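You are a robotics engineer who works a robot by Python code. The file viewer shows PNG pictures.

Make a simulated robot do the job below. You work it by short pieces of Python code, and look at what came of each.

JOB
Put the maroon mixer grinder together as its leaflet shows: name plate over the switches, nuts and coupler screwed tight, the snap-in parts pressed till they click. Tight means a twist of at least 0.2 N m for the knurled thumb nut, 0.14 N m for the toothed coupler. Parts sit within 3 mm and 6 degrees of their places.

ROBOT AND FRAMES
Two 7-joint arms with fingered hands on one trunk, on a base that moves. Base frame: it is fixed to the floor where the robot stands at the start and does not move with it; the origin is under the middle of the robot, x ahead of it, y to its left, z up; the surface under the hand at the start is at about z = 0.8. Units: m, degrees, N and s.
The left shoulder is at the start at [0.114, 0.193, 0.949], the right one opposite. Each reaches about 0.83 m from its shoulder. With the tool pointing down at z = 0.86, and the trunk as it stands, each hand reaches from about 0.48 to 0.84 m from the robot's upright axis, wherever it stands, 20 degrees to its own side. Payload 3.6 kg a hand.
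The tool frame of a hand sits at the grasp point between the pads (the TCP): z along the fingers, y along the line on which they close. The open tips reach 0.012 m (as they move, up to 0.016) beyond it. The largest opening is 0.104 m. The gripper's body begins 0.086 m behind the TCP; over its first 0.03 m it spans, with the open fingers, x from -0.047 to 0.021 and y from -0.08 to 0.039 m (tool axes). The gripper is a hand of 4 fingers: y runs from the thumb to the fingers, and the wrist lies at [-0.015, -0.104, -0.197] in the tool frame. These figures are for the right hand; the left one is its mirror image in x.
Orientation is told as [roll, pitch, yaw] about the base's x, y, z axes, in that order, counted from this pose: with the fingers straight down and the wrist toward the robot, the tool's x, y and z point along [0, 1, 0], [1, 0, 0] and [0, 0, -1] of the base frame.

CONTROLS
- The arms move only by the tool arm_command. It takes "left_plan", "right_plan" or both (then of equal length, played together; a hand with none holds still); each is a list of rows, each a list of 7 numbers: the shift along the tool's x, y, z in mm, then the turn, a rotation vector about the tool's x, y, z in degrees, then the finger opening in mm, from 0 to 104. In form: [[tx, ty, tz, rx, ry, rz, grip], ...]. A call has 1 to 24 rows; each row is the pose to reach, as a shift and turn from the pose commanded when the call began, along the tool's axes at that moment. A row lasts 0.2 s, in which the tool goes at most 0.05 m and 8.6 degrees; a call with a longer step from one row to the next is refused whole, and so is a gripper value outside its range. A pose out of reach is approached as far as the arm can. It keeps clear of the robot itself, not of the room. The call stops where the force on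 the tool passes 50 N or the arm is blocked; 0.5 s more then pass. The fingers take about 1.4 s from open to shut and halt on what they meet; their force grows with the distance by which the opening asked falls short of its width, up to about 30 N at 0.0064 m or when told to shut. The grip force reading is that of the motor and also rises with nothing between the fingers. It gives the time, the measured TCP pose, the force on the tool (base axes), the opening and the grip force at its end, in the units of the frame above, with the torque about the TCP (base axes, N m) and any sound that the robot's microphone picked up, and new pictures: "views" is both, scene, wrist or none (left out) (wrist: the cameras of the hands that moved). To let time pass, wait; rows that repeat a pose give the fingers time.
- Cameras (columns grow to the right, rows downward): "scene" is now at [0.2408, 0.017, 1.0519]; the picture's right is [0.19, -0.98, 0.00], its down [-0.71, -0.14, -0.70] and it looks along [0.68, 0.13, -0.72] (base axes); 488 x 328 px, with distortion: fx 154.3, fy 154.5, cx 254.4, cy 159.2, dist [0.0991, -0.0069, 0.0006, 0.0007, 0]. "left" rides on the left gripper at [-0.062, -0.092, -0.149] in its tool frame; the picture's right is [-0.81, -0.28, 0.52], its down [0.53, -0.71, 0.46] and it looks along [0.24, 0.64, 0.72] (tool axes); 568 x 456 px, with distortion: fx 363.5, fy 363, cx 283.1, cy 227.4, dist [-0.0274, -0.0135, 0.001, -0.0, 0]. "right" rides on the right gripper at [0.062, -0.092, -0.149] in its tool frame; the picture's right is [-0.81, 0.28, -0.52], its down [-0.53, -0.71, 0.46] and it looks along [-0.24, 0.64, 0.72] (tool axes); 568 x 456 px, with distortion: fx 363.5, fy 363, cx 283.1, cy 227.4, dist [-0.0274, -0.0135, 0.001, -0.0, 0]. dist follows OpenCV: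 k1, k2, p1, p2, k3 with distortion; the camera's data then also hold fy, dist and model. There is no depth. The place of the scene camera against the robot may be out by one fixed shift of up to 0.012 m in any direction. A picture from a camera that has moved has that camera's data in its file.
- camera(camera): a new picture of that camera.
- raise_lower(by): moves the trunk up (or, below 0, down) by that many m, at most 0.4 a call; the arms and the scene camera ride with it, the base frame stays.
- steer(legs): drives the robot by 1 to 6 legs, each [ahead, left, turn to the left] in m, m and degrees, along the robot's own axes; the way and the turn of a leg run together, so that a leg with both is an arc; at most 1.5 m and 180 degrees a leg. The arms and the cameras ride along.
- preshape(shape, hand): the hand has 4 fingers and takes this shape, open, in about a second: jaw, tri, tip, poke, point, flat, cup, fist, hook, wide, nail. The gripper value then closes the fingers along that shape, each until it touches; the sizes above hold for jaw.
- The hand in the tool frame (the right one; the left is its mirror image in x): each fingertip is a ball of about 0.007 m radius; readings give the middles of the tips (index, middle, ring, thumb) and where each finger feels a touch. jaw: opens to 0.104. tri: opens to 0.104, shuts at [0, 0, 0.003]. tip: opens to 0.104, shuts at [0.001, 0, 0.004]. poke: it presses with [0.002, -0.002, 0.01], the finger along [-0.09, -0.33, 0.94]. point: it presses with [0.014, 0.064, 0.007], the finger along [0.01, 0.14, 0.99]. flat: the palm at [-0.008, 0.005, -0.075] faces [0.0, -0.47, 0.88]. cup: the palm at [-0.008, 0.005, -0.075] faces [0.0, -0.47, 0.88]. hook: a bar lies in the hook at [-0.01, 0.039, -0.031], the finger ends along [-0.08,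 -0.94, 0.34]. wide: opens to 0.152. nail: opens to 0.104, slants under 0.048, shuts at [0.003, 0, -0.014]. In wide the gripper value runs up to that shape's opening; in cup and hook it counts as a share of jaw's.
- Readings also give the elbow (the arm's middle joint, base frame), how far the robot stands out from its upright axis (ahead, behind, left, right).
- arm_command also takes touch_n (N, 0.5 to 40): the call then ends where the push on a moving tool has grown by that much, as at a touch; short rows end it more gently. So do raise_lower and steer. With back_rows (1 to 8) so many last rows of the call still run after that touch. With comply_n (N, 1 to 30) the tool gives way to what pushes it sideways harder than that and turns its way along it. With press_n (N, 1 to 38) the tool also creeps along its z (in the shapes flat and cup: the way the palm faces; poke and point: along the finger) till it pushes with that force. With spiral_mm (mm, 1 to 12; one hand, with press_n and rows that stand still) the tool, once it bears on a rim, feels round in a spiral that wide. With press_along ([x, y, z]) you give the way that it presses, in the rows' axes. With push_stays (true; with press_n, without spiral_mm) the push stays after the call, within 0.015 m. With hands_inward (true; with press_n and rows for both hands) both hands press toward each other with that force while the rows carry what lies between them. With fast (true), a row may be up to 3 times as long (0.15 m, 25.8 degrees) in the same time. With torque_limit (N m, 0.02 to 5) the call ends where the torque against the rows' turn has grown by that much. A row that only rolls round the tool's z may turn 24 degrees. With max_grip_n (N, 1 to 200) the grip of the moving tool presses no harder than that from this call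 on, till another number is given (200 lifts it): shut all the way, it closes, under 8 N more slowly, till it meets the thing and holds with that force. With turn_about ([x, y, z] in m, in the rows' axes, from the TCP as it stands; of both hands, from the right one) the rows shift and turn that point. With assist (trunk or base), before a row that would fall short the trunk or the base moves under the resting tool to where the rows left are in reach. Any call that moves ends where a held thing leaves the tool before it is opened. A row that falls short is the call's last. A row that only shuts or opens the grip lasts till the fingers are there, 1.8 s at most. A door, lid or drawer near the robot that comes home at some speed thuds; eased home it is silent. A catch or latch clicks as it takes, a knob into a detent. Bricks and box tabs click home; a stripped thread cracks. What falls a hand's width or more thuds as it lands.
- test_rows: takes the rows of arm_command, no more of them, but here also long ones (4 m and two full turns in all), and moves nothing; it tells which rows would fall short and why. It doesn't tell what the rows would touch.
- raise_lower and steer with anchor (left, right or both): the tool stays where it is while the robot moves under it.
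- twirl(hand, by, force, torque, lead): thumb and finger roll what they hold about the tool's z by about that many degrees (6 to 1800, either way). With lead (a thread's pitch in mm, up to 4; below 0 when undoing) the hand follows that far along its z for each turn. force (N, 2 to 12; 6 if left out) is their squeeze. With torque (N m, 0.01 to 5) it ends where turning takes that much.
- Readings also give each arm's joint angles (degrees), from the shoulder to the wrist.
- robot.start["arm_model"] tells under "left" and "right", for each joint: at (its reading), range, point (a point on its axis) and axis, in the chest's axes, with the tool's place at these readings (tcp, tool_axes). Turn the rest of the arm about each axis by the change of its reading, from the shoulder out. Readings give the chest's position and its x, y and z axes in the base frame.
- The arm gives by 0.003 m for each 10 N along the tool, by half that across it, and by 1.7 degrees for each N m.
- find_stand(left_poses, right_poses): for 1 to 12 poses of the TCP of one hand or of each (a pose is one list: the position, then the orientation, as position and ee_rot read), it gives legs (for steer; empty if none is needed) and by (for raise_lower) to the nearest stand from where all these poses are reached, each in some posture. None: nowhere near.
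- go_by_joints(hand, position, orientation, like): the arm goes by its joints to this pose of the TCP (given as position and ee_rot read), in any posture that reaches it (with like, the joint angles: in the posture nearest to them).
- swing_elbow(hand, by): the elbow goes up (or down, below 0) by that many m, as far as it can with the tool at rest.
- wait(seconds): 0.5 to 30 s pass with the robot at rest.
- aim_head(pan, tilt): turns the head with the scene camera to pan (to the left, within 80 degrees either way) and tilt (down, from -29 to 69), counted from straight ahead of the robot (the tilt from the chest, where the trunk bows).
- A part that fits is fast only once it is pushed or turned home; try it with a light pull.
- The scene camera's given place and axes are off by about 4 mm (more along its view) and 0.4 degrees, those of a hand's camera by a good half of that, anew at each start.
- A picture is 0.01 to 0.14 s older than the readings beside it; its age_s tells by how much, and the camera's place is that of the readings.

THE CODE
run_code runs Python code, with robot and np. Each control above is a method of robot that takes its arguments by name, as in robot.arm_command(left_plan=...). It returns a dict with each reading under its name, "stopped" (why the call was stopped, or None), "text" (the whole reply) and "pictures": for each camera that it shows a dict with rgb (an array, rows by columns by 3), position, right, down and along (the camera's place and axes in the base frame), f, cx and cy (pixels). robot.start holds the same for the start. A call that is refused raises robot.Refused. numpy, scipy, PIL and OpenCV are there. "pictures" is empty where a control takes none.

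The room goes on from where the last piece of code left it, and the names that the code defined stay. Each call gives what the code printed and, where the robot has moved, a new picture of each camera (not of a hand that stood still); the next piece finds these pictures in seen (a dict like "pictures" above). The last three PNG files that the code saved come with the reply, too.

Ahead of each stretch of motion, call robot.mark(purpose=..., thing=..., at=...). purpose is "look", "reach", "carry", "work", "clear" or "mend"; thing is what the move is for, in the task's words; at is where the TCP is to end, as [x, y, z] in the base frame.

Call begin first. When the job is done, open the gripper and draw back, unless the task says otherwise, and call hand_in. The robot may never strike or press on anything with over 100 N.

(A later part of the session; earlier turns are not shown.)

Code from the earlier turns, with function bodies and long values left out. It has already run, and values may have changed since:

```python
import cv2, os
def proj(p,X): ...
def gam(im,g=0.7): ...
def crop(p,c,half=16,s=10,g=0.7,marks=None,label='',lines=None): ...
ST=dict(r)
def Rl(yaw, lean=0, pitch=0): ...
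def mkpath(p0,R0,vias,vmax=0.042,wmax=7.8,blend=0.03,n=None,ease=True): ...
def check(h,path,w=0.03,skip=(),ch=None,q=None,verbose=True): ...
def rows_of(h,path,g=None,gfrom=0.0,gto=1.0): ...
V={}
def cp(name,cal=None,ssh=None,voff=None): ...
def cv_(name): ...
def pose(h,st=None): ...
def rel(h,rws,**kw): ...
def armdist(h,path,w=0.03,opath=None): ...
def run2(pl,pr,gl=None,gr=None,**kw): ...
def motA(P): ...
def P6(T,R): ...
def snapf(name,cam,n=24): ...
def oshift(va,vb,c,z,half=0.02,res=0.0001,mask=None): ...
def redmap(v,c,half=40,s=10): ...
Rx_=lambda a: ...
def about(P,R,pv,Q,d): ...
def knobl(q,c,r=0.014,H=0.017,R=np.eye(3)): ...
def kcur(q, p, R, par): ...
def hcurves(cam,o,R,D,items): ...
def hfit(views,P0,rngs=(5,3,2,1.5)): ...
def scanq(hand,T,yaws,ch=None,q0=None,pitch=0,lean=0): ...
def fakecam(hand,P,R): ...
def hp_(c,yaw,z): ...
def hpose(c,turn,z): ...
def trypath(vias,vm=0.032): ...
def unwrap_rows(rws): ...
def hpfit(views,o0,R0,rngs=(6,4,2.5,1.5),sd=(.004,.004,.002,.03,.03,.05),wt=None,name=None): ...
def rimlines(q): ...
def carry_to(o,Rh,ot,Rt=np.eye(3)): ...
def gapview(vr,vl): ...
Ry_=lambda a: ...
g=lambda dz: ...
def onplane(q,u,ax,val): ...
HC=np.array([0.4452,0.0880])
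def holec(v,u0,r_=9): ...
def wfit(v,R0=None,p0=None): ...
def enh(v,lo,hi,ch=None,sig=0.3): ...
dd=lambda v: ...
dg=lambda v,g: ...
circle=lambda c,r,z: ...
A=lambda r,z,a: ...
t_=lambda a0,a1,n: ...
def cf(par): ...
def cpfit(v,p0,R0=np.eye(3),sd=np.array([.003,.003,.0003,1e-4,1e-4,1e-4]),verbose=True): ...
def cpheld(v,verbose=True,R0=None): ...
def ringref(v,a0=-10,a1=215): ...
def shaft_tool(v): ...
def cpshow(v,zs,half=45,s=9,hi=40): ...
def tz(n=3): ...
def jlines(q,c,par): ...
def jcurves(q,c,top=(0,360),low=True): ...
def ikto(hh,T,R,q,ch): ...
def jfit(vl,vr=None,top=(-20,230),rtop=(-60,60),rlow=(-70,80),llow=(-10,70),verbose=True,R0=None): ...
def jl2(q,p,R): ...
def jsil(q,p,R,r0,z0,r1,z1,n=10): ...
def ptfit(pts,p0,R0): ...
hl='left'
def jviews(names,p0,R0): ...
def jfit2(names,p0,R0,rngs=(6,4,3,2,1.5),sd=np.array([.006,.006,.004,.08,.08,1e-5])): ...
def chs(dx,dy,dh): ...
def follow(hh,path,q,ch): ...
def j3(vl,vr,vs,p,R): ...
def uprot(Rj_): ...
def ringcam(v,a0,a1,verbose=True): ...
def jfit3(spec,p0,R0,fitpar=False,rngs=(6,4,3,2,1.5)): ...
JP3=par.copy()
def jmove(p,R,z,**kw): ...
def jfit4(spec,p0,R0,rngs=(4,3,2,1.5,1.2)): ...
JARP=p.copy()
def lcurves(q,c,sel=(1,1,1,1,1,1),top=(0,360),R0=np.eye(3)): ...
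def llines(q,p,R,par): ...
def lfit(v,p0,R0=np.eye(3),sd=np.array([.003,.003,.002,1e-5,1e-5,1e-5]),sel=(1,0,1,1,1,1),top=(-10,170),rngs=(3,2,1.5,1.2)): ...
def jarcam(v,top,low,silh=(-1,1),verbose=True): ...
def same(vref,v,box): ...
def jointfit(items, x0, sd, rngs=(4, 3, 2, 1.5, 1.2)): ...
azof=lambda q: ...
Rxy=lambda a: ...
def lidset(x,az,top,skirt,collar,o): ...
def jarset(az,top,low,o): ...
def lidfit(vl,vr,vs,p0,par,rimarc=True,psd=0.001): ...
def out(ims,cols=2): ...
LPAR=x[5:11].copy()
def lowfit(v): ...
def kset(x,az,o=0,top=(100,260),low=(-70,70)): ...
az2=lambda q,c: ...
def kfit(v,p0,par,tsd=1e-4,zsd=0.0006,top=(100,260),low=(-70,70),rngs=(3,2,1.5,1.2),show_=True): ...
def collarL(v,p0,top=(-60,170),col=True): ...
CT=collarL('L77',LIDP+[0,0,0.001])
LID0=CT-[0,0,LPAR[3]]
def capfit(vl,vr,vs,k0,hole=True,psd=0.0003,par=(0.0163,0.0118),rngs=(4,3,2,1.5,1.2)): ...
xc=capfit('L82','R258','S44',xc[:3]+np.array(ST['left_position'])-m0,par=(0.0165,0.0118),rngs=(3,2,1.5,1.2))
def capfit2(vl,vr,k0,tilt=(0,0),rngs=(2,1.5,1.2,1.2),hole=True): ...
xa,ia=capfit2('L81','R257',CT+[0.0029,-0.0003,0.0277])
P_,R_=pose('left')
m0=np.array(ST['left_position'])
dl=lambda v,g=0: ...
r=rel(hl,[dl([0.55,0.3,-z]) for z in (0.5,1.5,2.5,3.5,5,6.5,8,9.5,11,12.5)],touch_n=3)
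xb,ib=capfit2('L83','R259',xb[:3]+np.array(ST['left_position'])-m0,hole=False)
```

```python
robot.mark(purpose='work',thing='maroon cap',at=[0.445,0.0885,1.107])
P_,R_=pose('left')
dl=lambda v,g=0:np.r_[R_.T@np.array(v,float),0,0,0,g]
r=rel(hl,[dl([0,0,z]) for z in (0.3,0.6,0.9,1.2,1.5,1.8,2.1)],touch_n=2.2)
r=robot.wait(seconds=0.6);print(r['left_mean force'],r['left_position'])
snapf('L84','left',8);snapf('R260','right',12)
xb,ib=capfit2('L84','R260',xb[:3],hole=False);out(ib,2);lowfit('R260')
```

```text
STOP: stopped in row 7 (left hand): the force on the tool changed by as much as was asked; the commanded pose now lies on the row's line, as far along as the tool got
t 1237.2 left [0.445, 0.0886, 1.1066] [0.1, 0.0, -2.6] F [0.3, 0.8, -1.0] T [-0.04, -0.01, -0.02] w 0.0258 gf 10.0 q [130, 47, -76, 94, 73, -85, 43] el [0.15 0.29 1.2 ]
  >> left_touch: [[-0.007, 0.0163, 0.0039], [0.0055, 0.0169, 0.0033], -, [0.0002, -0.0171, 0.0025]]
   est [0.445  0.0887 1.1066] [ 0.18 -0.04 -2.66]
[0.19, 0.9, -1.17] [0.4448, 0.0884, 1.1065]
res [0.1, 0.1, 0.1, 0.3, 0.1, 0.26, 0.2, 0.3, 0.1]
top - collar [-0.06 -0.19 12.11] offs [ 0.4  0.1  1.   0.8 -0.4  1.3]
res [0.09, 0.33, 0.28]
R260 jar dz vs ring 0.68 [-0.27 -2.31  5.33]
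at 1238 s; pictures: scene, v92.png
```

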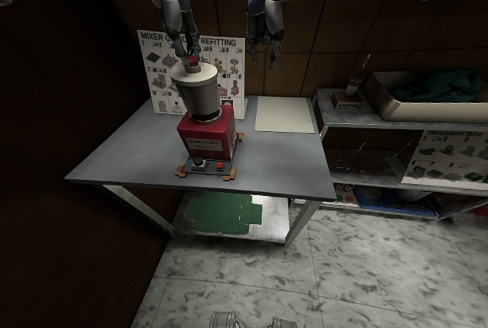

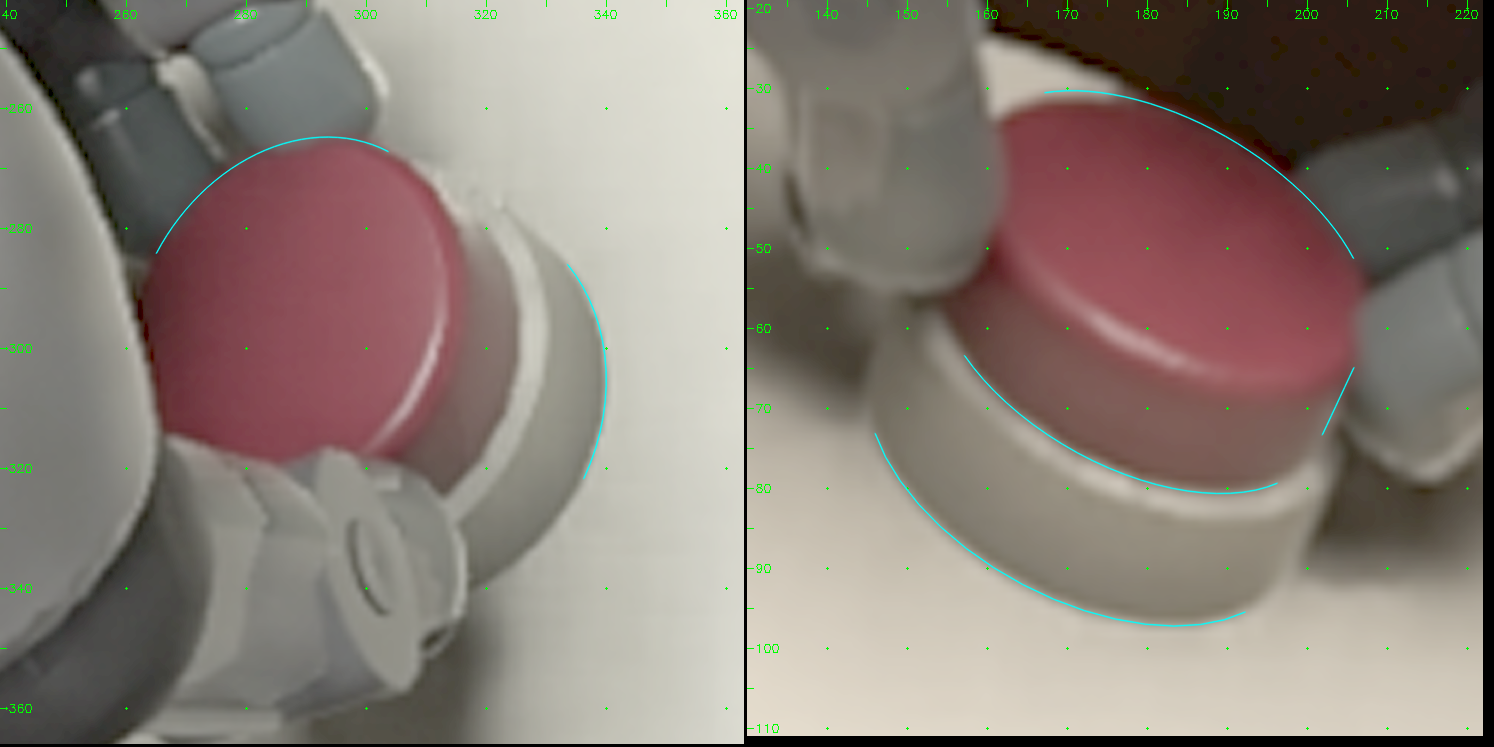

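```python
P_,R_=pose('left')
dl=lambda v,g=0:np.r_[R_.T@np.array(v,float),0,0,0,g]
TL=np.array([0.36,0.25,1.16]);TR=np.array([0.385,-0.135,1.12])
robot.mark(purpose='clear',thing='maroon cap',at=TL.tolist())
r=rel(hl,[dl([0,0,-0.7]),dl([0,0,-0.7],48),dl([0,0,4],50),dl([0,0,16],52),dl([0,0,32],54)],max_grip_n=200)
n=7
pl=mkpath(*pose('left'),[(pose('left')[0]+[-0.01,0.03,0.015],Rl(-3)),(TL,Rl(-15))],n=n)
pr=mkpath(*pose('right'),[(TR,Rl(48))],n=n)
d1,_=check('left',pl,0.06,('cap',));d2,_=check('right',pr,0.05);print(min(armdist('left',pl,0.06,pr)))
t=robot.test_rows(left_plan=rows_of('left',pl,70),right_plan=rows_of('right',pr,70))['text'].split('\n')[0];print(t)
if t.startswith('every row') and min(d1,d2)>0.015:
    r=run2(pl,pr,70,70)
    snapf('L85','left',8);snapf('R261','right',12);snapf('S46','scene',12)
    out([cv2.resize(gam(V[v]['rgb'],0.6),None,fx=1.6,fy=1.6,interpolation=cv2.INTER_CUBIC) for v in ('L85','R261')],2)
    out([crop(cv_('S46'),(205,120),(75,75),7,0.6)],1)
```

```text
t 1240.2 left [0.4447, 0.0889, 1.1385] [0.2, 0.0, -2.6] F [0.6, -0.1, 0.3] T [0.0, -0.05, 0.02] w 0.0531 gf 0.0 q [133, 44, -74, 90, 75, -88, 41] el [0.15 0.28 1.21]
   est [0.4448 0.0887 1.1386] [ 0.19 -0.03 -2.64]
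check left 7 rows; unreach [] clear [(0.042, 'lid', 'row0', 's0'), (0.059, 'jar', 'row0', 's4'), (0.102, 'lwall', 'row6', 's15')] q [133.  70. -67.  93.  91. -89.   9.]
check right 7 rows; unreach [] clear [(0.094, 'lid', 'row0', 's0'), (0.099, 'jar', 'row0', 's0'), (0.169, 'housing', 'row0', 's0')] q [ 133.   34.  -76.   95.  -87.   74. -164.]
(np.float64(0.123), 11, 11)
every row is in reach
t 1242.1 left [0.3608, 0.2513, 1.1602] [-0.2, -0.1, -15.3] F [0.2, 0.7, 0.2] T [0.01, 0.01, 0.02] w 0.0696 gf 0.0 q [133, 70, -67, 92, 91, -89, 8] el [0.04 0.37 1.19]
t 1242.1 right [0.3835, -0.1367, 1.1207] [0.0, 0.1, 48.1] F [0.9, 0.4, 0.1] T [0.01, 0.0, -0.02] w 0.0697 gf 0.0 q [133, 34, -76, 95, -87, 75, -164] el [ 0.18 -0.46  1.21]
at 1242 s; pictures: scene, right, left, v93.png, v94.png
```

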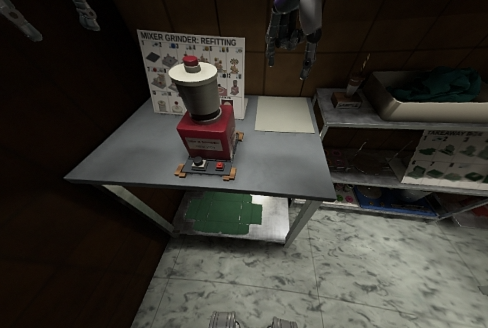

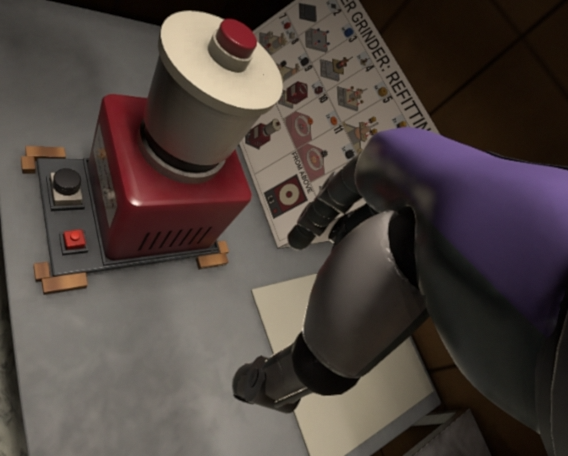

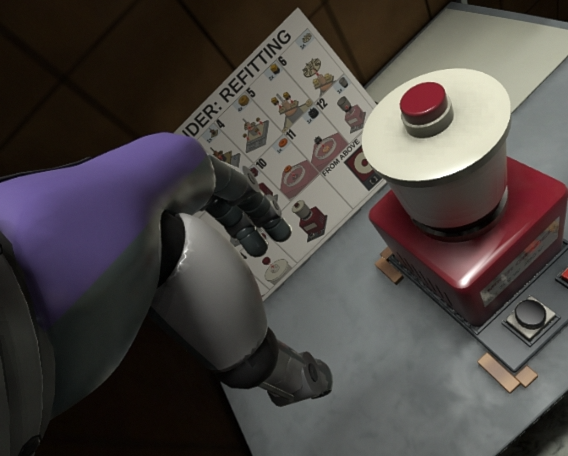

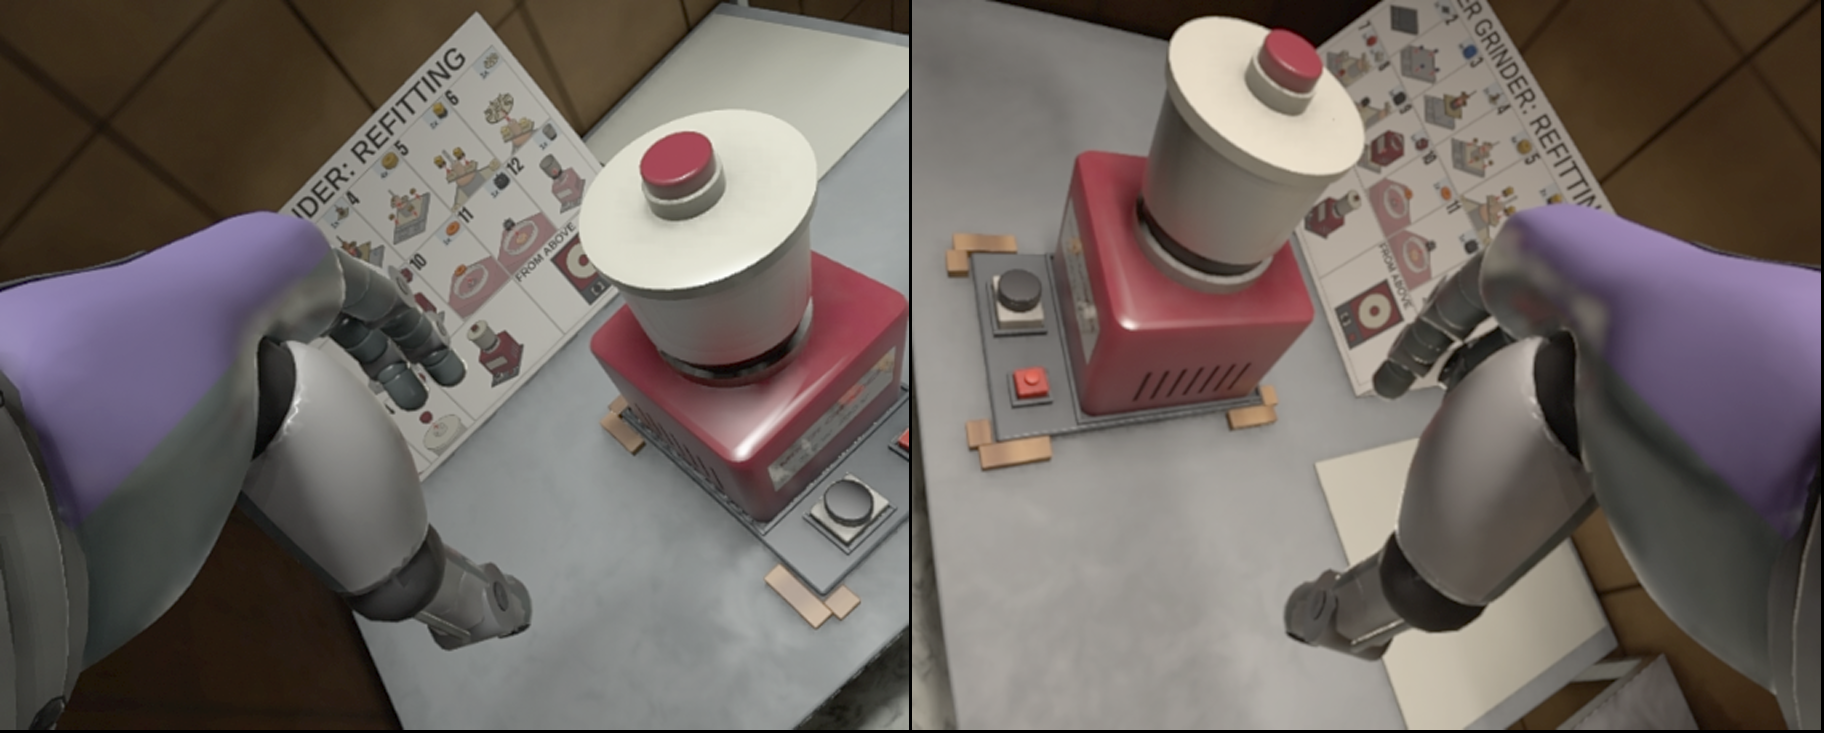

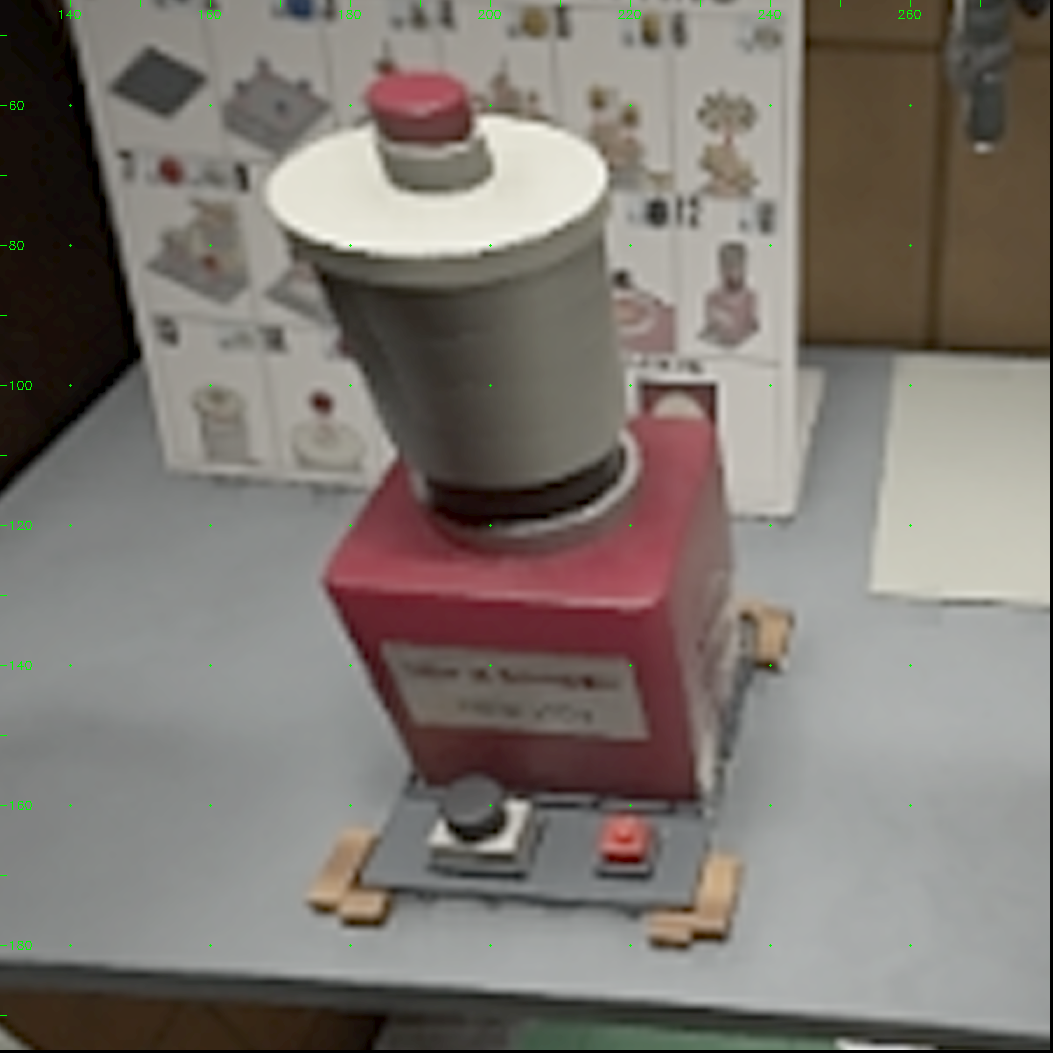

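```python
lowfit('R261')
rt,H,rb,hb,rf=JP3;rd,th,rc,hc,ri,zb=LPAR
def stack(x,az,o,ringarc,lowarc):
    R=Rxy(x[3:5]);p=x[:3]+o;zl=H+0.0023
    cs=[A(rb,hb,t_(az+lowarc[0],az+lowarc[1],30)),A(rd,zl,t_(az-130,az+130,50)),A(rd,zl-th,t_(az-50,az+50,24)),A(0.0165,zl+hc+0.0113,t_(az+110,az+250,20))]
    return [p+C@R.T for C in cs]+[np.r_[HC,0.963]+o+A(0.0491,0,t_(az+ringarc[0],az+ringarc[1],40))]
ql,qr=cp('L85'),cp('R261')
items=[(ql,lambda x:stack(x,azof(ql),x[5:8],(-45,45),(-50,50))),(qr,lambda x:stack(x,azof(qr),x[8:11],(-60,60),(-60,60)))]
x=jointfit(items,np.r_[JARP,0,0,0,0,0.001,0.001,0,0.001],np.r_[[.002]*3,.02,.02,[.002]*6],rngs=(3,2,1.5,1.2))
print('foot - seat',((x[:3]-np.r_[HC,0.950])*1000).round(2),'tilt',np.degrees(x[3:5]).round(2))
out([crop(cv_(v),proj(q,(JARP+[0,0,0.085])[None])[0],(90,110),4,0.55,lines=[proj(q,C) for C in fn(x)]) for (q,fn),v in zip(items,('L85','R261'))],2)
```

```text
res [0.26, 0.41, 0.25]
R261 jar dz vs ring -0.56 [-0.92 -2.24  3.72]
res [0.12, 0.11, 0.39, 0.2, 0.1, 0.15, 0.15, 0.3, 0.3, 0.2]
foot - seat [-1.67  0.74  0.11] tilt [ 0.24 -0.21]
at 1242 s; pictures: v95.png
```

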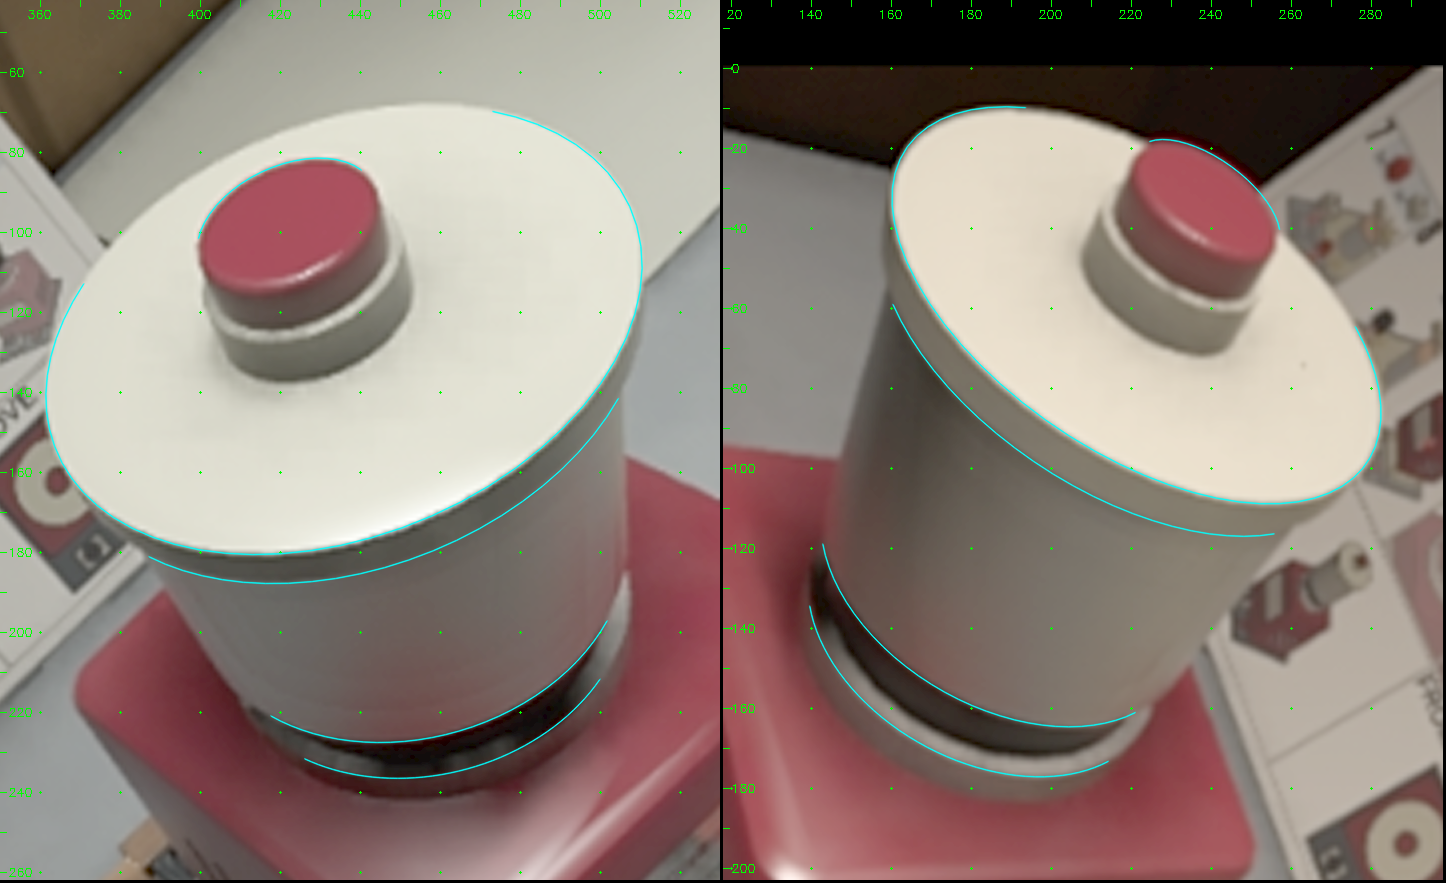

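Request:
hand_in()

```text
Handed in.
```

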